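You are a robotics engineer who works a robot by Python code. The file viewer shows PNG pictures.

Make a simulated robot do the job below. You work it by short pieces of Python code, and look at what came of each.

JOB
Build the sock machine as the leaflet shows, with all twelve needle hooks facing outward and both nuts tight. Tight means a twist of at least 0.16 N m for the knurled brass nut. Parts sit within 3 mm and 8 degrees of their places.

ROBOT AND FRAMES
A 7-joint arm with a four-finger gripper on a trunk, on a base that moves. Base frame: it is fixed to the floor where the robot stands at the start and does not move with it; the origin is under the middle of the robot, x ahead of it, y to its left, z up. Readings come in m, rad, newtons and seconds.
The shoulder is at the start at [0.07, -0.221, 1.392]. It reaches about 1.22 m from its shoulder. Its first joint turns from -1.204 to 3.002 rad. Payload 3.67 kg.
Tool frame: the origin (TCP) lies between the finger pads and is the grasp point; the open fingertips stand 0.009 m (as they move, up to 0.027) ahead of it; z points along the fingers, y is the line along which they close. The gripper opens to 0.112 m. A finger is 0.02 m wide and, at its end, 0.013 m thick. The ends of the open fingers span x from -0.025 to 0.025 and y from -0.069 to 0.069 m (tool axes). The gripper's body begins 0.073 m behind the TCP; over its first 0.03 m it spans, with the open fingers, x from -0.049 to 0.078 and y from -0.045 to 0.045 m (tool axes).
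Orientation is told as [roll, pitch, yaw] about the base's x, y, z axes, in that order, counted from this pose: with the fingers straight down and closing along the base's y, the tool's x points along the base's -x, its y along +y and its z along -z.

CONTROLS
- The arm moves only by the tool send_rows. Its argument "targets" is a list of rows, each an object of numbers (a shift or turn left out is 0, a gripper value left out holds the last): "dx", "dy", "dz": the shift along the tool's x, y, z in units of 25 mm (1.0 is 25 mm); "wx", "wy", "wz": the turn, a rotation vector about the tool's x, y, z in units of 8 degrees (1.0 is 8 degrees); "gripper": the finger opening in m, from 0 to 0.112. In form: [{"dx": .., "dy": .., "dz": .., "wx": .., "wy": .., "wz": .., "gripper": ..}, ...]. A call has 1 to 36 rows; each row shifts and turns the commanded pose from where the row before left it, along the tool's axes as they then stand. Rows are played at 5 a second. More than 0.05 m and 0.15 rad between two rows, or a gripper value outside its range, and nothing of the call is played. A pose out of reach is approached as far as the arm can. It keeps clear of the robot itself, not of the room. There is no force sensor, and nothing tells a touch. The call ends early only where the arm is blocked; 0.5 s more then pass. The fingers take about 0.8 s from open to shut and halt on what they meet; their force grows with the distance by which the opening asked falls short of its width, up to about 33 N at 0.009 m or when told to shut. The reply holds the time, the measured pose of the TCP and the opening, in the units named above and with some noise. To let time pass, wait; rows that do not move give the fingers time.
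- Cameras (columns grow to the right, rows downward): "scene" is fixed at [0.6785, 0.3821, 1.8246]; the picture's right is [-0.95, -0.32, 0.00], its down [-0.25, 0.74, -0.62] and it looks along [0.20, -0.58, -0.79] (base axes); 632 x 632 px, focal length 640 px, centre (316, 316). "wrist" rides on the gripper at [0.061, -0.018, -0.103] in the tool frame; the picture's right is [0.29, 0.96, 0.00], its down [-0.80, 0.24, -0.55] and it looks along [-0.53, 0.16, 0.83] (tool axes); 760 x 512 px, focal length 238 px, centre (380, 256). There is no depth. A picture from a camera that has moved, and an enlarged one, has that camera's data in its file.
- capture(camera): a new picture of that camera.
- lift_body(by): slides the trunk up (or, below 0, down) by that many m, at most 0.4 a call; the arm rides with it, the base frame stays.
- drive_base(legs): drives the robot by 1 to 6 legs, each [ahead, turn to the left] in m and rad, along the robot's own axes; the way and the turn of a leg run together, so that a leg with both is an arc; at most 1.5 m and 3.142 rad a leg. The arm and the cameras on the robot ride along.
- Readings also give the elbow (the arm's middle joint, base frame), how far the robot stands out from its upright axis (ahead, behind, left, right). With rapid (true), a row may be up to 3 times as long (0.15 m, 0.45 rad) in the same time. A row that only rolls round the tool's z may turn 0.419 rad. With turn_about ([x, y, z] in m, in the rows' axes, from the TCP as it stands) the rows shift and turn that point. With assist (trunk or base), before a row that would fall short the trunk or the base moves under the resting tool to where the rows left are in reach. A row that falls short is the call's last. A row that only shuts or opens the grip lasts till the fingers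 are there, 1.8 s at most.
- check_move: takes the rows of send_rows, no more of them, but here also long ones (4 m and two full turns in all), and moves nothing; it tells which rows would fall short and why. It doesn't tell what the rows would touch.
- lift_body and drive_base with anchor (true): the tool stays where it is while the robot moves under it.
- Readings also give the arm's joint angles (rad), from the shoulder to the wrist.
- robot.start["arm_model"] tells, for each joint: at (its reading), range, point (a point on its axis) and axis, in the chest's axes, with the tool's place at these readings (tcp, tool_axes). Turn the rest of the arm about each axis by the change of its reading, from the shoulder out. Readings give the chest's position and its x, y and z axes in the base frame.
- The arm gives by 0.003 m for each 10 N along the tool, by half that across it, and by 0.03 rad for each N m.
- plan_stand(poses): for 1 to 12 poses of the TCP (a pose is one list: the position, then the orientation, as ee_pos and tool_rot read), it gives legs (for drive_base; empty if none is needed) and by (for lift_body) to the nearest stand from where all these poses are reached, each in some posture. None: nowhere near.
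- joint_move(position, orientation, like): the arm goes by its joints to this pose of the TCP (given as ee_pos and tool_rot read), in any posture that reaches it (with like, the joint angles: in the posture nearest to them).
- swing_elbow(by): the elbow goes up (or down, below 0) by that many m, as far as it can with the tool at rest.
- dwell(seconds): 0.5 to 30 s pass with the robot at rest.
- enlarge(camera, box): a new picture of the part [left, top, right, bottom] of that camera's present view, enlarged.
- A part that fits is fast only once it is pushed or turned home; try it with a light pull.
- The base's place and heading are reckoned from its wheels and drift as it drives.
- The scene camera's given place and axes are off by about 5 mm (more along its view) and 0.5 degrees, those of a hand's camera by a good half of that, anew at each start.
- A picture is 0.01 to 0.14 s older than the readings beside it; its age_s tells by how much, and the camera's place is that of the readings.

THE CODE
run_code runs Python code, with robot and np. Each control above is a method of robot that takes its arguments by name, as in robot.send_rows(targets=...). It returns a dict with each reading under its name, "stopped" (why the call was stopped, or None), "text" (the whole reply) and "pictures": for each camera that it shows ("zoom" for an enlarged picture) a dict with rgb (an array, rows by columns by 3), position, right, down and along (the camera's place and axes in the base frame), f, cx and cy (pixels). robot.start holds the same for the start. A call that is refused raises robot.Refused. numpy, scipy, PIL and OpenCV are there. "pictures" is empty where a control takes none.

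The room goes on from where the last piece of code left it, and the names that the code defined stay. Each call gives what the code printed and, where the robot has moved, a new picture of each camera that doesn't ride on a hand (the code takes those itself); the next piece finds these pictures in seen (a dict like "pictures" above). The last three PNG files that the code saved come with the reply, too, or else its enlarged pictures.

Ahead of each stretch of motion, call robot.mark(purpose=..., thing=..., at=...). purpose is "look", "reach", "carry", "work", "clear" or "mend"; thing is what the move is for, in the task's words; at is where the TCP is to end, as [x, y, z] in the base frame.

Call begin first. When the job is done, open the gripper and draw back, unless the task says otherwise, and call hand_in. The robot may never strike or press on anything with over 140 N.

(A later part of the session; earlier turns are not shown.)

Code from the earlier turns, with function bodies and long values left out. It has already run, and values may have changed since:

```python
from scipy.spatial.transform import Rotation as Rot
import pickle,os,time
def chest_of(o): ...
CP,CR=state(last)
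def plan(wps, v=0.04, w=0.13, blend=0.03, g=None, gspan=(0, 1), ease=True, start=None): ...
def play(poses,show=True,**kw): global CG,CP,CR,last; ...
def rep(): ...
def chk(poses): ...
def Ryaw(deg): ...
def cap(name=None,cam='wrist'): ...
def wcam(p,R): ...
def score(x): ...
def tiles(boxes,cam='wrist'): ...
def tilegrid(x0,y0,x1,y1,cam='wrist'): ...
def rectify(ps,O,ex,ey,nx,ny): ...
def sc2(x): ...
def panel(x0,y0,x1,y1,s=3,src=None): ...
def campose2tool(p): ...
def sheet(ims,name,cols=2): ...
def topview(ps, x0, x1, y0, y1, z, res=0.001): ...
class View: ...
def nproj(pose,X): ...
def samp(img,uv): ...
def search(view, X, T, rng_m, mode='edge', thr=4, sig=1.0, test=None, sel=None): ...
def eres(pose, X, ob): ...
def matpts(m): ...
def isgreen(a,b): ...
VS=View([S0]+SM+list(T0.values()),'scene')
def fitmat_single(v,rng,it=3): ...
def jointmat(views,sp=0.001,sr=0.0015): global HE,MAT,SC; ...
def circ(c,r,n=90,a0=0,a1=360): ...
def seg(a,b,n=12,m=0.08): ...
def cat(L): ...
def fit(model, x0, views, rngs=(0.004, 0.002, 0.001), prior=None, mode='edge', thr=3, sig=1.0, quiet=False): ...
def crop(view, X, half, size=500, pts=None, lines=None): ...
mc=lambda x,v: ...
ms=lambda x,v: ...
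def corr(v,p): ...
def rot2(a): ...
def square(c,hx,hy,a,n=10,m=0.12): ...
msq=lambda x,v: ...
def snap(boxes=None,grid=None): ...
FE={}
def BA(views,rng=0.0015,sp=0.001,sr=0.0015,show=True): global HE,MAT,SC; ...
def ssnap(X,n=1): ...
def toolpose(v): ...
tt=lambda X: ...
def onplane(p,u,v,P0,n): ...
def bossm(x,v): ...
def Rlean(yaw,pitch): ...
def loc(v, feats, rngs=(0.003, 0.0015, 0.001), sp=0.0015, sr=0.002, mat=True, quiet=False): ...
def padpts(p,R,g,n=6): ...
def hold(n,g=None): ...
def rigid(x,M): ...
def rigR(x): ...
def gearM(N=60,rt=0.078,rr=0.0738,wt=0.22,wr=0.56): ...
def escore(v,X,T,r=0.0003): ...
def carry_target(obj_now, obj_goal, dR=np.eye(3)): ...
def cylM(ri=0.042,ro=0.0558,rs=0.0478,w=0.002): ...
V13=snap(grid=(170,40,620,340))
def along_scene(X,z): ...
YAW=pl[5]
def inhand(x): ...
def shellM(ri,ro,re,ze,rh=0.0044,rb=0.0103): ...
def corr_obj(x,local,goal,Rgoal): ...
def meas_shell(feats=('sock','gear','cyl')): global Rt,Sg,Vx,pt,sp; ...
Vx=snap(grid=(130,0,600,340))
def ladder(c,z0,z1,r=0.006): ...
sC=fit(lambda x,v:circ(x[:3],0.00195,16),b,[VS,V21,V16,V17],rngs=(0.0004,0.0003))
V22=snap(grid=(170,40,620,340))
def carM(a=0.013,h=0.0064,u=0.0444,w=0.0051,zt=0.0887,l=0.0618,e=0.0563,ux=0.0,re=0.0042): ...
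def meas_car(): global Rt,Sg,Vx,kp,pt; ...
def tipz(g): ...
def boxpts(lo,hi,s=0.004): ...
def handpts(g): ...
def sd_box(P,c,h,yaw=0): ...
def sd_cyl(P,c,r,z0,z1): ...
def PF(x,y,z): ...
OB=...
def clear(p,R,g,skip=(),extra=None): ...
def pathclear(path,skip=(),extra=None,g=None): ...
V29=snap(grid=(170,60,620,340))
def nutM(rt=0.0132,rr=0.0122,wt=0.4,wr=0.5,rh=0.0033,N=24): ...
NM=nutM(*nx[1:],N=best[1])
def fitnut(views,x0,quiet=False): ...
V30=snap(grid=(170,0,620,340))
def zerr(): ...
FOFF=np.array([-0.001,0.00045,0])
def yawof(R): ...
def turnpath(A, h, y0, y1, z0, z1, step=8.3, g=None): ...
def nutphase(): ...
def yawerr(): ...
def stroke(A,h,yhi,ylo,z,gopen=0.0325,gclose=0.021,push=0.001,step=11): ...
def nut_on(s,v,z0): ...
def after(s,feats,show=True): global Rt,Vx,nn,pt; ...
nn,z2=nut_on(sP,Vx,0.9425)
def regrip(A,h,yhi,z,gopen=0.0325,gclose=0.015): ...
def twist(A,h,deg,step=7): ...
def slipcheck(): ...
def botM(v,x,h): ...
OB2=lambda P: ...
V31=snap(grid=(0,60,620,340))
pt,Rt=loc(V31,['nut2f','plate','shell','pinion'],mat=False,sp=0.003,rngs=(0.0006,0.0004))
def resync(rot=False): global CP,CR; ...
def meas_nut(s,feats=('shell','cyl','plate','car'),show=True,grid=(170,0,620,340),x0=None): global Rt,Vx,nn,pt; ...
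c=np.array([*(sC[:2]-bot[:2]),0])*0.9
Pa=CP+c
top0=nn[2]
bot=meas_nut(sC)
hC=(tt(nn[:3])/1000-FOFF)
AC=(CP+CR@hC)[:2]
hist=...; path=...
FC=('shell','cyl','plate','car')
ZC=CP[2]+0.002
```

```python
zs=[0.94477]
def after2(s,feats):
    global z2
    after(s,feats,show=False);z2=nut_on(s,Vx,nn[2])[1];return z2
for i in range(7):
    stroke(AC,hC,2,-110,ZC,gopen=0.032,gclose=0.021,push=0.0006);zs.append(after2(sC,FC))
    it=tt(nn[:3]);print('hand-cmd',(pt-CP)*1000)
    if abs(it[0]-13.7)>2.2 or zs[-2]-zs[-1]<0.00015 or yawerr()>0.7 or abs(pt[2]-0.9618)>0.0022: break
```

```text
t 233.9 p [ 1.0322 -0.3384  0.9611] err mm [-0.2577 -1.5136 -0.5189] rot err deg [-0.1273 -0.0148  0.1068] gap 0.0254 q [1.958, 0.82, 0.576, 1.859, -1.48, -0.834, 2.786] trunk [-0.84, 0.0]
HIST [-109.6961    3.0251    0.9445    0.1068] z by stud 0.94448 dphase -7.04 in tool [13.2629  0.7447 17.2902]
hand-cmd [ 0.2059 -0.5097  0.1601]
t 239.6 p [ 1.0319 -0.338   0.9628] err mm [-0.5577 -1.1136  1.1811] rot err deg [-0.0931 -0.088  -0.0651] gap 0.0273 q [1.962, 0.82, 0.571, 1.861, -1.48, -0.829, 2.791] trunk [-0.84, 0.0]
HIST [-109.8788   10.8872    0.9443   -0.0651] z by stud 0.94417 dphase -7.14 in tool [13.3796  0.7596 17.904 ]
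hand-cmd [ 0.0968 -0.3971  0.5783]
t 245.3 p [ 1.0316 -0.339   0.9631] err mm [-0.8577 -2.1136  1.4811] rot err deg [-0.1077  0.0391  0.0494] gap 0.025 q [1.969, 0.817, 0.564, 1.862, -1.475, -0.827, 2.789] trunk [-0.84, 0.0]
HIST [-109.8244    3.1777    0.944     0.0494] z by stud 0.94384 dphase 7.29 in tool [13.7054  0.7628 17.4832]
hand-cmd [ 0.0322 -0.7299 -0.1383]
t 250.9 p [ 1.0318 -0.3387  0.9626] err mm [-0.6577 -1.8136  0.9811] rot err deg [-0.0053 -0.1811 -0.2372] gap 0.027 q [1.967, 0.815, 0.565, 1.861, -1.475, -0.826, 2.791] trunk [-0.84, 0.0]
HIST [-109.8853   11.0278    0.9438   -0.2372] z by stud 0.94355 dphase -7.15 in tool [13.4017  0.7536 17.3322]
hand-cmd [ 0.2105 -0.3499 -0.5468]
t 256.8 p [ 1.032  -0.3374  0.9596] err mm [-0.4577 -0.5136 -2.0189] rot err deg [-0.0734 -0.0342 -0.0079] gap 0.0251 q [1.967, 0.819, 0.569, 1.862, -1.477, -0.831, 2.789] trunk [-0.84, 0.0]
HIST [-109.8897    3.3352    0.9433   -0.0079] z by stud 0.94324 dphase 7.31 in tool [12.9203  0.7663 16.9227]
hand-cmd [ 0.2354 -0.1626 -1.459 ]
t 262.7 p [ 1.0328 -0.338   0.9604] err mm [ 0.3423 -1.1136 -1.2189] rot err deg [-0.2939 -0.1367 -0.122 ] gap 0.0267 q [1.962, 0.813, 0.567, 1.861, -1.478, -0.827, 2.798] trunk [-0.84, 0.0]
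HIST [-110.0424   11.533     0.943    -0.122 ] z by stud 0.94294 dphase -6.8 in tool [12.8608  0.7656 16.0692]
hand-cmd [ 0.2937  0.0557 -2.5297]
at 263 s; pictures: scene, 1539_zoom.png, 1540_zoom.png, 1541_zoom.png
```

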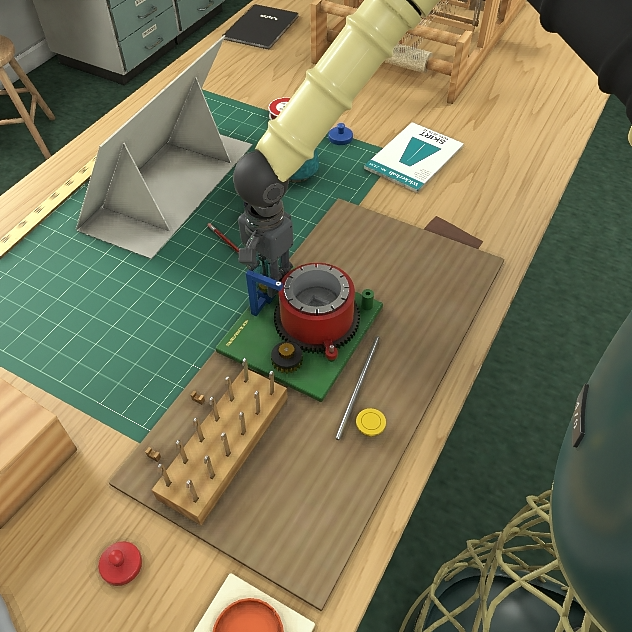

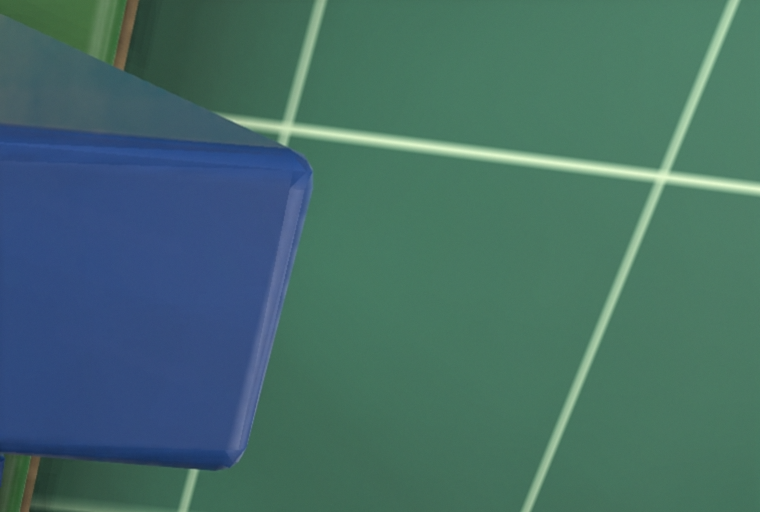

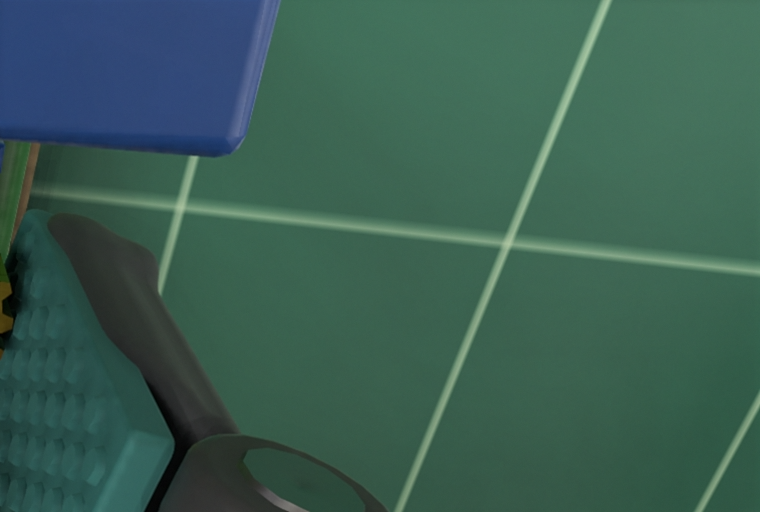

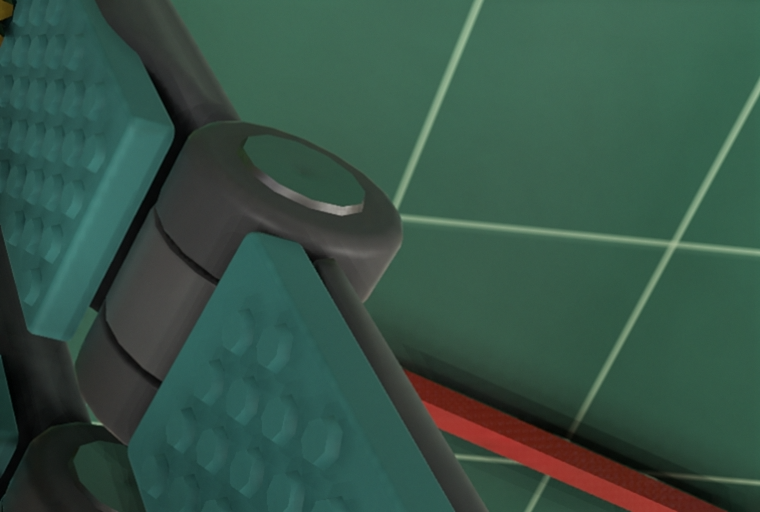

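```python
for i in range(6):
    ZC+=np.clip(0.9603-pt[2],-0.001,0.0015)
    stroke(AC,hC,2,-110,ZC,gopen=0.032,gclose=0.019,push=0.0004);zs.append(after2(sC,FC))
    it=tt(nn[:3]);print('hand-cmd',(pt-CP)*1000)
    if abs(it[0]-13.5)>2.2 or zs[-2]-zs[-1]<0.00022 or yawerr()>0.6: break
sheet([Vx.raw[0],crop(Vx,nn[:3],0.03,600)],'p1.png')
```

```text
t 268.2 p [ 1.0317 -0.3379  0.9611] err mm [-0.7577 -1.0136 -1.9297] rot err deg [ 0.0538 -0.0196 -0.0079] gap 0.0254 q [1.965, 0.815, 0.567, 1.861, -1.473, -0.827, 2.787] trunk [-0.84, 0.0]
HIST [-109.7718    3.363     0.9427   -0.0079] z by stud 0.94262 dphase 6.83 in tool [13.0199  0.7515 17.9987]
hand-cmd [ 0.3369 -0.1516 -2.3732]
t 273.9 p [ 1.0318 -0.3383  0.9616] err mm [-0.6577 -1.4136 -1.0732] rot err deg [-0.2005 -0.0496  0.3933] gap 0.027 q [1.958, 0.817, 0.574, 1.859, -1.482, -0.834, 2.787] trunk [-0.84, 0.0]
HIST [-109.5395   11.3198    0.9424    0.3933] z by stud 0.9423 dphase -7.04 in tool [13.4361  0.747  18.8043]
hand-cmd [ 0.3146 -0.3757 -1.3827]
t 279.5 p [ 1.0319 -0.3377  0.9613] err mm [-0.5577 -0.8136 -0.3827] rot err deg [ 0.0539 -0.0195  0.1067] gap 0.0251 q [1.957, 0.82, 0.576, 1.859, -1.48, -0.833, 2.787] trunk [-0.84, 0.0]
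HIST [-109.6853    3.2294    0.9421    0.1067] z by stud 0.94196 dphase 6.91 in tool [12.7944  0.7351 18.8133]
hand-cmd [ 0.4465  0.1222 -0.7921]
t 285.1 p [ 1.0328 -0.3359  0.9609] err mm [ 0.3423  0.9864 -0.1921] rot err deg [-0.1121 -0.1424  0.4506] gap 0.0251 q [1.962, 0.815, 0.574, 1.862, -1.48, -0.833, 2.789] trunk [-0.84, 0.0]
HIST [-109.4443    4.3476    0.9417    0.4506] z by stud 0.94177 dphase 1.12 in tool [ 9.9995  0.7783 18.6637]
hand-cmd [ 1.1843  2.4867 -0.7405]
at 285 s; pictures: scene, p1.png
```

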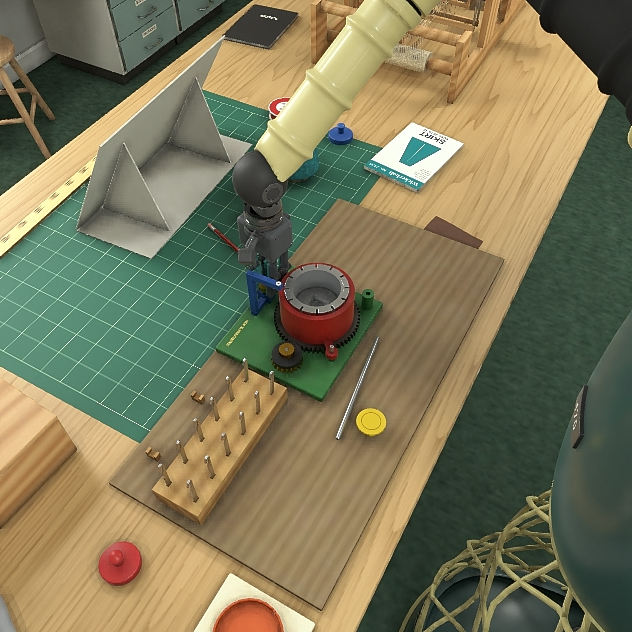

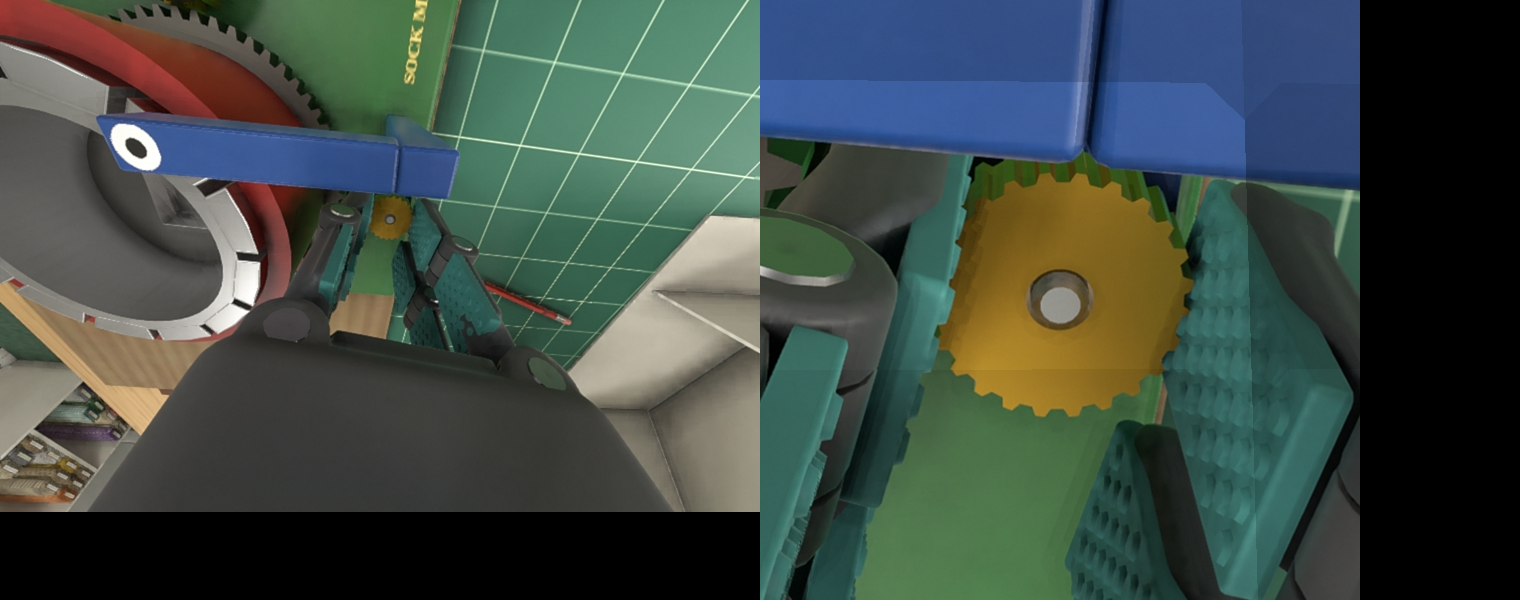

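```python
regrip(AC,hC,-82,CP[2],gopen=0.032,gclose=0.005);after(sC,FC,show=False)
for i in range(2):
    twist(AC,hC,9,step=4);after(sC,FC);slipcheck()
```

```text
t 286.9 p [ 1.0388 -0.3373  0.9606] err mm [-0.7189  0.4731 -0.4921] rot err deg [-0.0731  0.1052  0.4108] gap 0.0268 q [1.943, 0.824, 0.602, 1.843, -1.475, -0.852, 2.281] trunk [-0.84, 0.0]
HIST [-81.4859   4.521    0.942    0.4108] z by stud 0.94176 dphase 0.17 in tool [11.2342  0.7334 18.6834]
t 288.0 p [ 1.0373 -0.3377  0.9613] err mm [0.0872 0.1674 0.2079] rot err deg [ 0.1706 -0.1164  0.759 ] gap 0.0268 q [1.953, 0.819, 0.585, 1.85, -1.475, -0.836, 2.435] trunk [-0.84, 0.0]
HIST [-89.9953   1.5786   0.9418   0.759 ] z by stud 0.94176 dphase -2.94 in tool [10.6412  0.7623 18.6506]
slip mod 15 5.57
t 289.3 p [ 1.0343 -0.3378  0.9609] err mm [-0.6203 -0.2001 -0.1921] rot err deg [0.1227 0.0367 0.1908] gap 0.0264 q [1.962, 0.819, 0.576, 1.855, -1.47, -0.833, 2.604] trunk [-0.84, 0.0]
HIST [-99.5362   1.7166   0.9419   0.1908] z by stud 0.94175 dphase 0.14 in tool [11.1856  0.7215 18.512 ]
slip mod 15 -5.32
at 289 s; pictures: scene, p1.png
```

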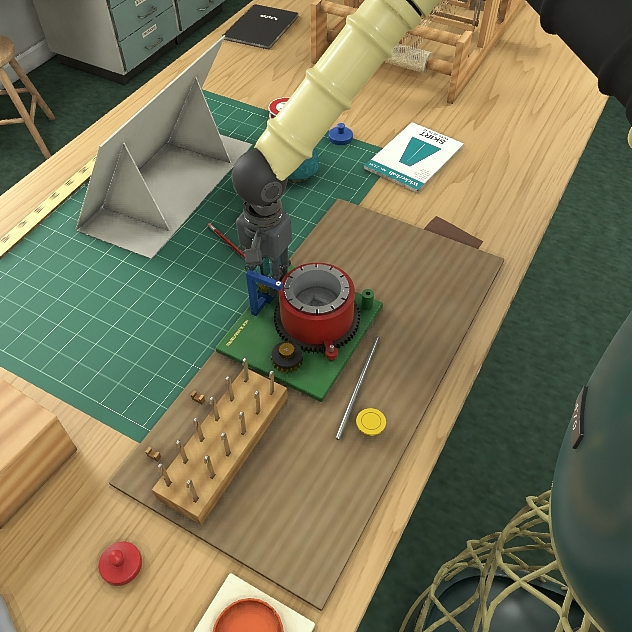

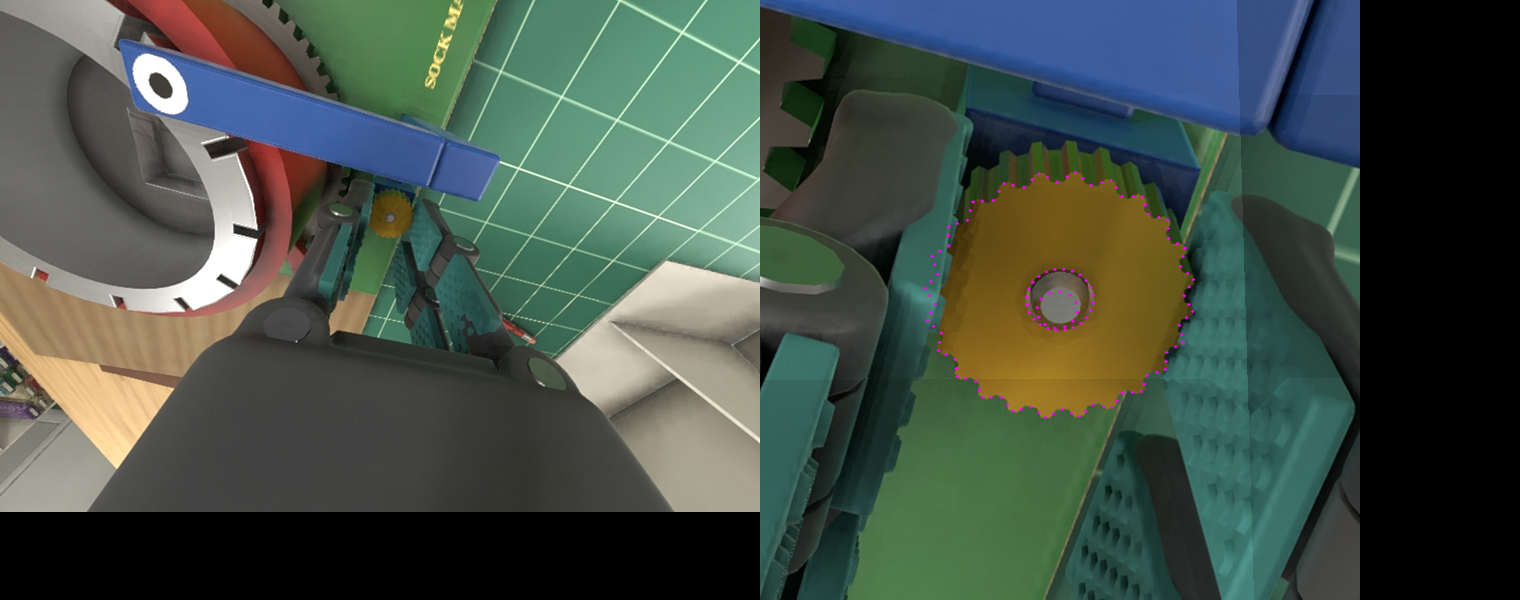

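```python
FE['nutC']=dict(x=nn.copy(),m=lambda x:rigid(x,NM),views=[Vx]);V32=Vx
OB['nutC']=lambda P:sd_cyl(P,sC,0.0136,0.92,0.9435)
def holes(x):
    e1,e2=rot2(x[3]);return [np.array(x[:3])+e1*x[4]*r+e2*x[5]*(k-2.5) for r in (-0.5,0.5) for k in range(6)]
def rackM(x):
    return cat([square(h,x[6],x[7],x[3],3,0.15) for h in holes(x)]+[square(x[:3],x[8],x[9],x[3],16,0.05)])
rk=fit(lambda x,v:rackM(x),[0.9900,-0.0231,0.9237,YAW,0.05,0.0419,0.002,0.0042,0.043,0.124],[VS,V13,V22,V29,V30,V31],rngs=(0.002,0.001,0.0006),prior=[.02]*3+[.1]+[.005]*6)
print(np.degrees(rk[3]));HO=holes(rk)
FE['rack']=dict(x=rk,m=rackM,views=[VS,V13,V22,V29,V30,V31])
e1r,e2r=rot2(rk[3])
def sideview(v,h,off=-0.0016,res=0.00012):
    return rectify(v.pics(),h+e1r*off+e2r*0.018+[0,0,0.07],-e2r*res,np.array([0,0,-res]),int(0.032/res),int(0.075/res))
sheet([sideview(V31,HO[0]),sideview(V31,HO[1]),sideview(V22,HO[0]),sideview(V22,HO[1]),sideview(V30,HO[0],0.0016),sideview(V30,HO[1],0.0016)],'p1.png',6)
sheet([crop(v,rk[:3]+[0,-0.05,0.01],0.085,800,pts=rackM(rk)[0]) for v in (V30,V31)],'p2.png')
```

```text
[ 0.9904 -0.0233  0.9226 -0.1794  0.0499  0.0419  0.0023  0.0044  0.0421  0.1248] | inl/n/med [(159, 161, 0.33), (45, 68, 0.8), (84, 92, 0.44), (49, 73, 0.49), (55, 104, 1.32), (36, 62, 1.08)]
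-10.278141468463442
at 289 s; pictures: p1.png, p2.png
```

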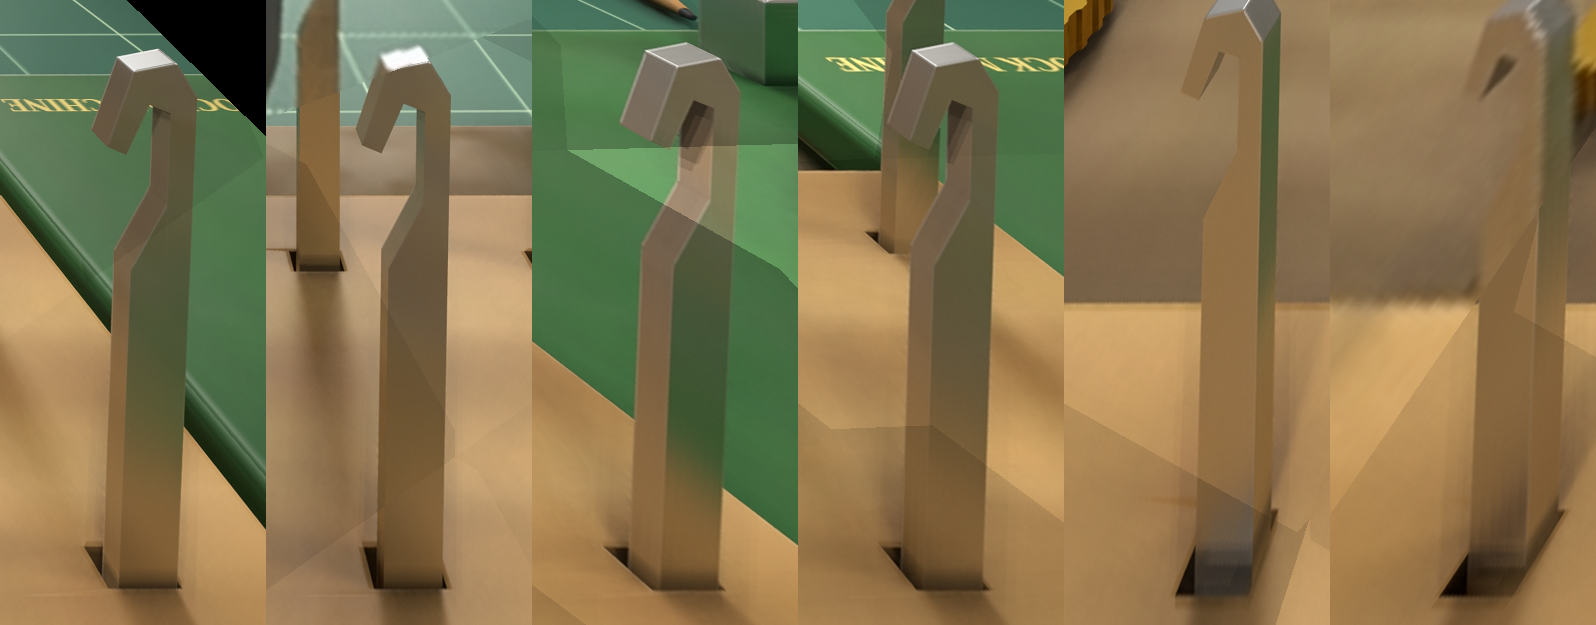

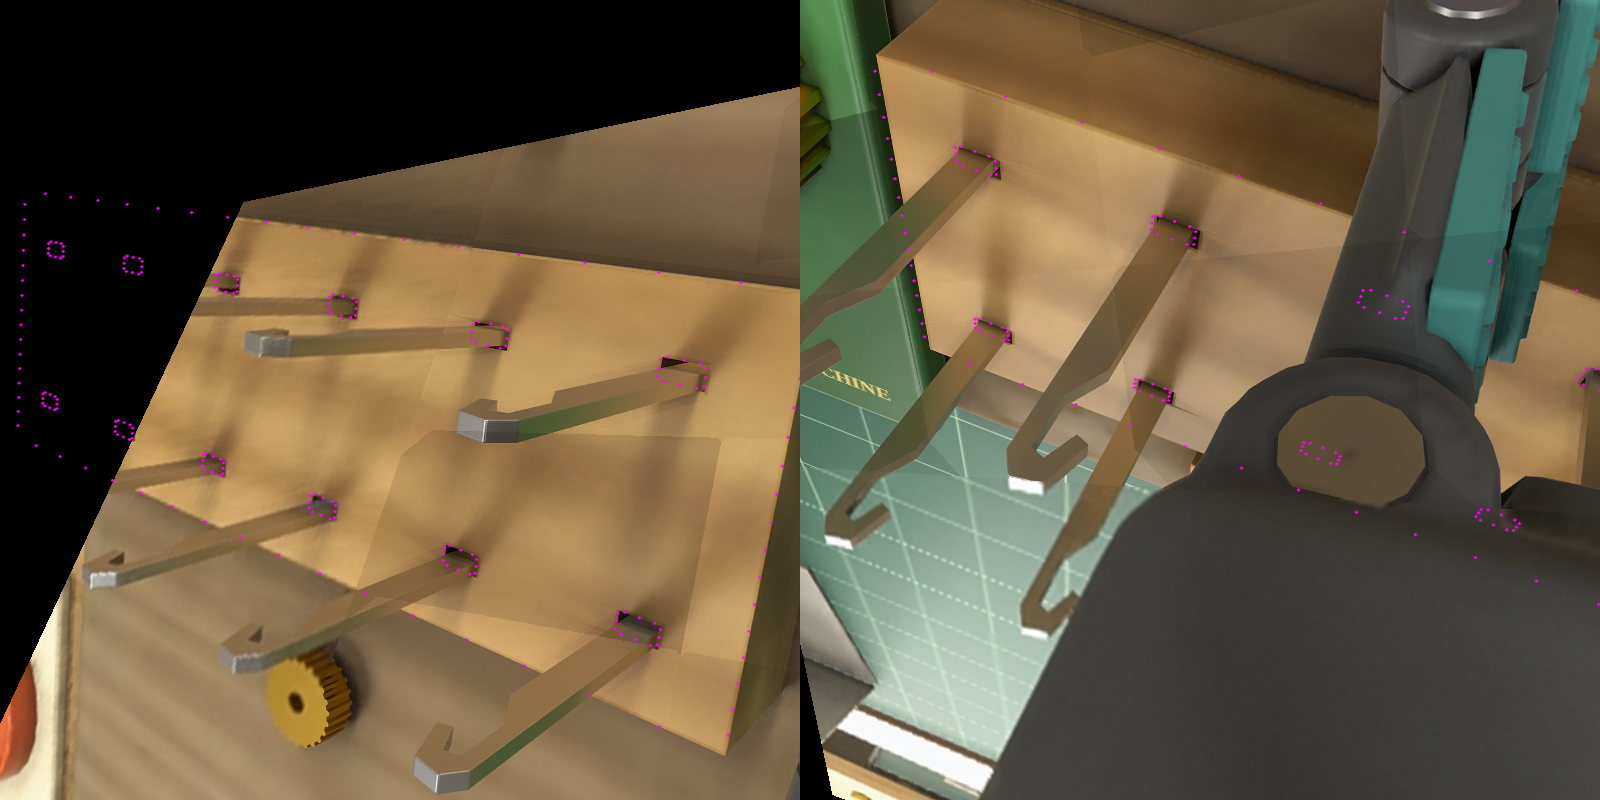

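```python
PROF=np.array([[-3.5,-3.7],[-1.0,0],[4.2,-1.0],[6.9,-10.1],[4.75,-10.7],[2.0,-4.8],[-0.3,-5.3],[-0.3,-16.7],[3.5,-24.7]])/1000
def needle_edges(prof,th,zlow,tip=None):
    # local x: toward the hook, y: thickness, z up, origin at the top. returns segments with the normals of their two faces
    poly=[np.array([prof[0,0],zlow])]+list(prof)+[np.array([prof[-1,0],zlow])]
    if tip is not None: poly=[np.array([tip[0],zlow-tip[1]])*[-1,1]]+poly+[np.array([tip[0],zlow-tip[1]])]
    E=[];n=len(poly);N=[]
    for i in range(n):
        d=poly[(i+1)%n]-poly[i];d=d/np.linalg.norm(d);N.append(np.array([-d[1],0,d[0]]))
    for i in range(n if tip is not None else n-1):
        a,b=poly[i],poly[(i+1)%n]
        for s in (1,-1): E.append(([a[0],s*th/2,a[1]],[b[0],s*th/2,b[1]],N[i],np.array([0,s,0.])))
    for i in (range(n) if tip is not None else range(1,n-1)): E.append(([poly[i][0],-th/2,poly[i][1]],[poly[i][0],th/2,poly[i][1]],N[i-1],N[i]))
    return E
def nR(x): return Rot.from_rotvec([x[3],x[4],0]).as_matrix()@Rot.from_rotvec([0,0,x[5]]).as_matrix()
def needle_pts(x,E,cam,sel=None,ns=None):
    R=nR(x);c=R.T@(cam-x[:3]);L=[];sel_=[];ns_=[]
    for i,(a,b,n1,n2) in enumerate(E):
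        a=np.array(a);b=np.array(b);v=c-(a+b)/2;v/=np.linalg.norm(v)
        if (sel is None and max(n1@v,n2@v)>0.03) or (sel is not None and i in sel):
            k=max(2,min(14,int(np.linalg.norm(b-a)/0.0012))) if ns is None else ns[len(sel_)]
            L.append(seg(a,b,k,0.15 if k<6 else 0.06));sel_.append(i);ns_.append(k)
    X,T=cat(L);return (X@R.T+x[:3],T@R.T),sel_,ns_
def fit_needle(x0,views,E,rngs=(0.002,0.001,0.0005,0.0004),prior=(.003,.003,.002,.05,.05,.1),quiet=True,zmin=None):
    S={id(v):needle_pts(np.array(x0),E,v.pose()[0])[1:] for v in views}
    return fit(lambda x,v:needle_pts(x,E,v.pose()[0],*S[id(v)])[0],x0,views,rngs=rngs,prior=prior,quiet=quiet,sig=0.8)
E0=needle_edges(PROF,0.003,-0.058)
def ninit(h):
    lean=-e2r*0.038-e1r*0.03
    return np.array([*(h+lean*0.063+[0,0,0.062]),-lean[1],lean[0],rk[3]+np.pi/2])
NV=[VS,V22,V29,V31,V30]
xs=[fit_needle(ninit(HO[k]),NV,E0,quiet=False) for k in (0,1)]
# shape
def shp(y): 
    p=y[12:30].reshape(9,2).copy();p[0,0]=-p[8,0];p[1,1]=0;return p,y[30]
S={(k,id(v)):needle_pts(xs[k],E0,v.pose()[0])[1:] for k in (0,1) for v in NV}
def mm(y,v):
    p,th=shp(y);E=needle_edges(p,th,-0.058)
    return cat([needle_pts(y[6*k:6*k+6],E,v.pose()[0],*S[(k,id(v))])[0] for k in (0,1)])
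y=fit(mm,np.concatenate([xs[0],xs[1],PROF.ravel(),[0.003]]),NV,rngs=(0.0006,0.0004),prior=[.002]*3+[.05]*3+[.002]*3+[.05]*3+[0.0005]*19,sig=0.8)
PROF,TH=shp(y);E0=needle_edges(PROF,TH,-0.058);print(PROF*1000,TH)
sheet([crop(v,y[:3]-[0,-0.02,0.02],0.045,640,pts=mm(y,v)[0]) for v in NV[:4]+[V30]],'p1.png',3)
```

```text
[ 0.9446 -0.1222  0.9863  0.0221 -0.0258  1.3838] | inl/n/med [(111, 112, 0.36), (53, 95, 1.42), (19, 67, 3.33), (74, 106, 0.88), (16, 46, 2.15)]
[ 0.9516 -0.0802  0.9872 -0.0061 -0.0352  1.357 ] | inl/n/med [(81, 84, 0.42), (59, 100, 0.81), (41, 80, 1.47), (29, 58, 1.49), (59, 76, 0.92)]
[ 0.9448 -0.1223  0.9862  0.0293 -0.0185  1.4143  0.9516 -0.0804  0.9874 -0.0024 -0.0346  1.3642 -0.0035 -0.004  -0.0009  0.      0.0042 -0.0011
  0.007  -0.0101  0.0048 -0.011   0.0022 -0.005  -0.0005 -0.0053 -0.0005 -0.0166  0.0035 -0.0245  0.0029] | inl/n/med [(192, 196, 0.39), (122, 200, 1.0), (83, 158, 1.3), (119, 149, 0.69), (79, 120, 0.95)]
[[ -3.4995  -4.0279]
 [ -0.8658   0.    ]
 [  4.1938  -1.1398]
 [  7.0473 -10.0613]
 [  4.7634 -10.9795]
 [  2.2255  -5.0419]
 [ -0.4882  -5.2979]
 [ -0.4893 -16.5856]
 [  3.4995 -24.5101]] 0.002933026334697173
at 289 s; pictures: p1.png
```

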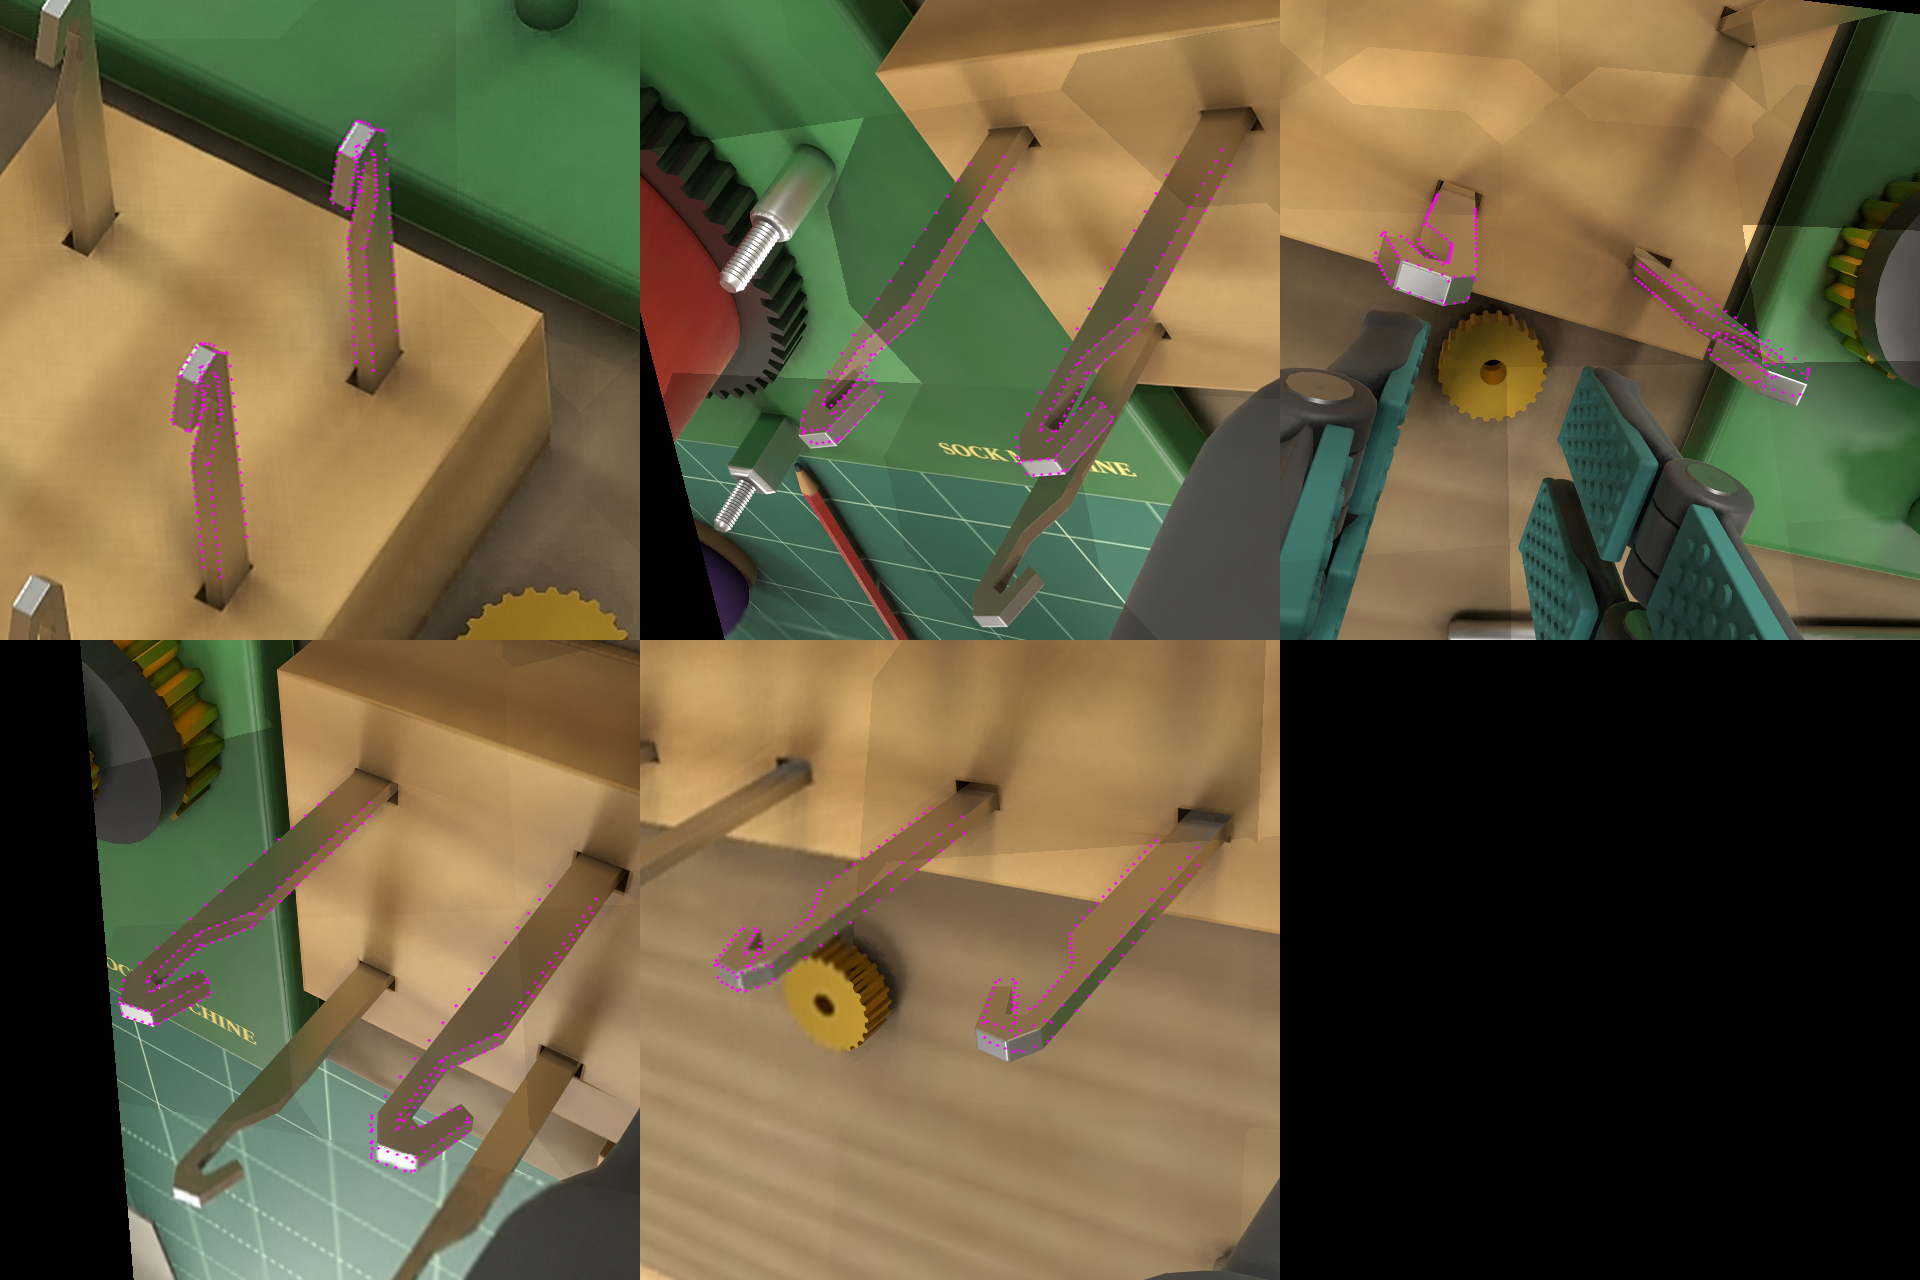

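```python
ZN=0.9865;GN=np.array([0.0150,0.00045,0.0048])   # needle origin (top of shank axis) in the tool frame when held
RK_=Ryaw(np.degrees(rk[3])+90)
left=list(range(12));placed={}
def needles_sdf(P,items):
    d=np.full(len(P),1.0)
    for c,yw in items: d=np.minimum(d,sd_box(P,c,[0.0055,0.002,0.048],yw))
    return d
cur=[None]
OB['needles']=lambda P:needles_sdf(P,[(HO[i]+[0,0,0.017],rk[3]+np.pi/2) for i in left if i!=cur[0]])
OB['placed']=lambda P:needles_sdf(P,list(placed.values()))
def pickpose(i,R=RK_): return np.array([HO[i][0],HO[i][1],ZN])-e2r*0.002-R@(GN-FOFF)
i=11;cur[0]=i;Pk=pickpose(i)
robot.mark(purpose='clear',thing='second knurled brass nut',at=list(CP+[0,0,0.11]))
play(hold(1,0.032),show=False);resync()
Pup=np.array([*(sC[:2]-(CR@np.array([0.0147,0,0]))[:2]),1.075])
path=plan([(Pup,CR),([1.04,-0.15,1.085],Ryaw(-15)),(Pk+[0,-0.01,0.075],RK_),(Pk+[0,0,0.034],RK_)],v=0.035,w=0.14,blend=0.02,g=0.016,gspan=(0.3,1));chk(path);pathclear(path,skip=('nutC',))
robot.mark(purpose='reach',thing='needle',at=list(Pk))
play(path)
V33=snap(grid=(200,0,600,340));pt,Rt=loc(V33,['rack'],mat=True,sp=0.002,rngs=(0.003,0.002,0.001,0.0006))
xn=fit_needle(ninit(HO[i]),[V33],E0,quiet=False);print(tt(HO[i]),tt(xn[:3]),np.degrees(xn[3:]))
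sheet([V33.raw[0],crop(V33,xn[:3]-[0,0,0.02],0.05,700,pts=np.concatenate([rackM(rk)[0],needle_pts(xn,E0,V33.pose()[0])[0][0]]))],'p1.png')
```

```text
28 every row is in reach
min clearance mm 9.1 shell row 0 of 28
t 296.5 p [1.036  0.0879 1.0242] err mm [-0.167  -1.3407 -1.1   ] rot err deg [-0.0257  0.1794 -0.0235] gap 0.0161 q [1.777, 0.25, 1.023, 1.728, -1.424, -1.059, -0.009] trunk [-0.84, 0.0]
loc d [-0.4882 -2.2125 -0.6787  0.3276  0.5582  1.297 ] [('rack', 61, 67)] mat 0 
tool [1.0381 0.0873 1.0237] minus cmd mm [ 1.926  -1.9043 -1.6475] rot deg [-0.0998  0.3143  0.0195]
[ 1.0301  0.0723  0.9847  0.0175 -0.0913  1.3062] | inl/n/med [(24, 31, 0.36)]
[ 12.197    1.7248 101.1302] [16.097   4.9959 39.0483] [ 1.0045 -5.2328 74.8387]
at 297 s; pictures: scene, p1.png
```

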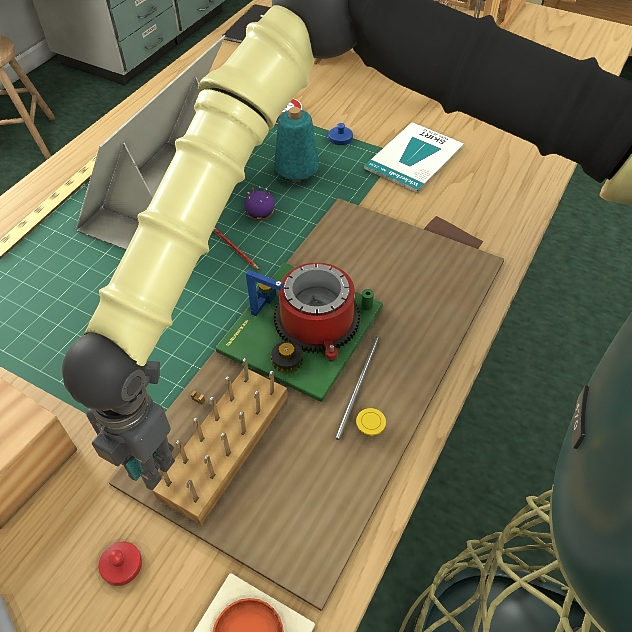

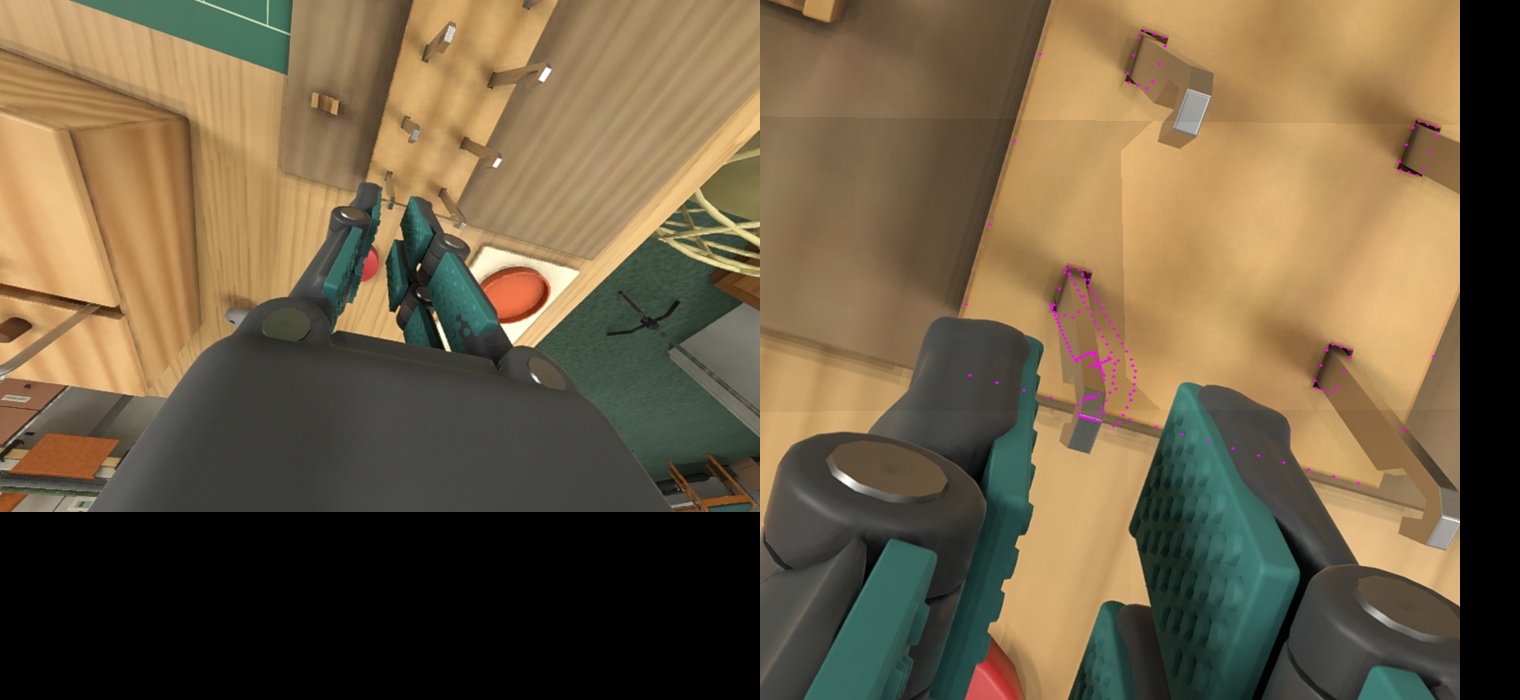

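```python
def gscore(v,X,T,w=1.0):
    # mean edge strength across the model's curves, from the sharpest picture holding their middle
    pose=v.pose();xy=nproj(pose,X);t=nproj(pose,X+T*1e-4)-xy;t/=np.linalg.norm(t,axis=1)[:,None]+1e-12;n=np.stack([-t[:,1],t[:,0]],1)
    s=np.zeros(len(X));done=np.zeros(len(X),bool)
    for q in sorted(v.raw,key=lambda q:-q['f']):
        uv=xy*q['f']+[q['cx'],q['cy']];H,W=q['rgb'].shape[:2]
        m=(~done)&(uv[:,0]>4)&(uv[:,0]<W-5)&(uv[:,1]>4)&(uv[:,1]<H-5)
        if m.any():
            a=(uv[m]+n[m]*2*w).astype(int).clip(0,[W-1,H-1]);b=(uv[m]-n[m]*2*w).astype(int).clip(0,[W-1,H-1])
            s[m]=np.abs(q['rgb'][a[:,1],a[:,0]].astype(float)-q['rgb'][b[:,1],b[:,0]]).mean(1);done|=m
        if done.all(): break
    return np.minimum(s,25).mean()
def find_needle(h,views,yaw,height=0.0639,pivot=0.016,span=3.0,E=None,step=0.5):
    E=E0 if E is None else E;eu,ew=rot2(yaw);best=(-1,None)
    x00=np.array([*(h+[0,0,height]),0,0,yaw]);S=[needle_pts(x00,E,v.pose()[0])[0] for v in views]
    L=[((X-x00[:3])@nR(x00),T@nR(x00)) for X,T in S]
    for a in np.radians(np.arange(-span,span+0.01,step)):
        for b in np.radians(np.arange(-span,span+0.01,step)):
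            lean=eu*a+ew*b;x=np.array([*(h+lean*(height+pivot)+[0,0,height]),-lean[1],lean[0],yaw]);R=nR(x)
            s=sum(gscore(v,X@R.T+x[:3],T@R.T,1.5) for v,(X,T) in zip(views,L))
            if s>best[0]: best=(s,x)
    return fit_needle(best[1],views,E,rngs=(0.0007,0.0005,0.0003),prior=(.001,.001,.001,.02,.02,.05))
Sg=View(tilegrid(140,400,290,510,'scene'),'scene')
t=time.time();ids=[11,10,9,5,4,3];xs=[find_needle(HO[k],[V33] if k==11 else [V33,Sg],rk[3]+np.pi/2) for k in ids];print(time.time()-t)
for k,x in zip(ids,xs): print(k,(x[:3]-HO[k])*1000,np.degrees(x[3:]))
NV=[V33,Sg];ids2=[1,3,4,5]
S={(k,id(v)):needle_pts(xs[k],E0,v.pose()[0])[1:] for k in ids2 for v in NV}
def mm(y,v):
    p=y[24:42].reshape(9,2).copy();p[0,0]=-p[8,0];p[1,1]=0;E=needle_edges(p,y[42],-0.058)
    return cat([needle_pts(y[6*j:6*j+6],E,v.pose()[0],*S[(k,id(v))])[0] for j,k in enumerate(ids2)])
y=fit(mm,np.concatenate([xs[k] for k in ids2]+[PROF.ravel(),[TH]]),NV,rngs=(0.0005,0.0003),prior=([.002]*3+[.05]*3)*4+[0.0005]*19,sig=0.8)
PROF=y[24:42].reshape(9,2).copy();PROF[0,0]=-PROF[8,0];PROF[1,1]=0;TH=y[42];E0=needle_edges(PROF,TH,-0.058);print(PROF.T*1000,TH)
P=lambda v:np.concatenate([mm(y,v)[0],needle_pts(xs[0],E0,v.pose()[0])[0][0]])
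sheet([crop(V33,HO[10]*0.5+HO[4]*0.5+[0,0,0.05],0.06,900,pts=P(V33)),crop(Sg,HO[10]*0.5+HO[4]*0.5+[0,0,0.03],0.075,900,pts=P(Sg))],'p1.png')
```

```text
11.938674688339233
11 [ 0.1259  0.3818 63.683 ] [-0.2479 -0.1285 79.5615]
10 [ 0.2404 -0.2336 64.5816] [ 0.5145  0.2764 79.3159]
9 [ 0.0566 -0.3953 64.556 ] [ 0.1546  0.0754 79.5794]
5 [ 0.1392 -0.088  64.6899] [-0.0456 -0.128  81.552 ]
4 [-0.0052 -0.3747 64.6487] [ 0.3207  0.1963 79.9881]
3 [-0.1166 -0.4116 64.6211] [ 0.1632 -0.0156 79.579 ]
[ 1.0265  0.0342  0.9872  0.003   0.0051  1.3868  0.9848  0.0844  0.9873  0.0012  0.003   1.4113  0.9772  0.0429  0.9872  0.002   0.0061  1.3928
  0.9696  0.0016  0.9872 -0.0013  0.0024  1.3957 -0.0035 -0.0037 -0.0011  0.      0.004  -0.001   0.0067 -0.0097  0.0045 -0.011   0.002  -0.0049
 -0.0005 -0.0058 -0.0005 -0.0168  0.0035 -0.025   0.003 ] | inl/n/med [(347, 366, 0.22), (368, 373, 0.32)]
[[ -3.5029  -1.0806   3.9614   6.7474   4.5129   2.0215  -0.4705  -0.5372   3.5029]
 [ -3.7273   0.      -0.9964  -9.7109 -10.9903  -4.934   -5.8279 -16.8391 -24.9703]] 0.0029518322501337828
at 297 s; pictures: p1.png
```

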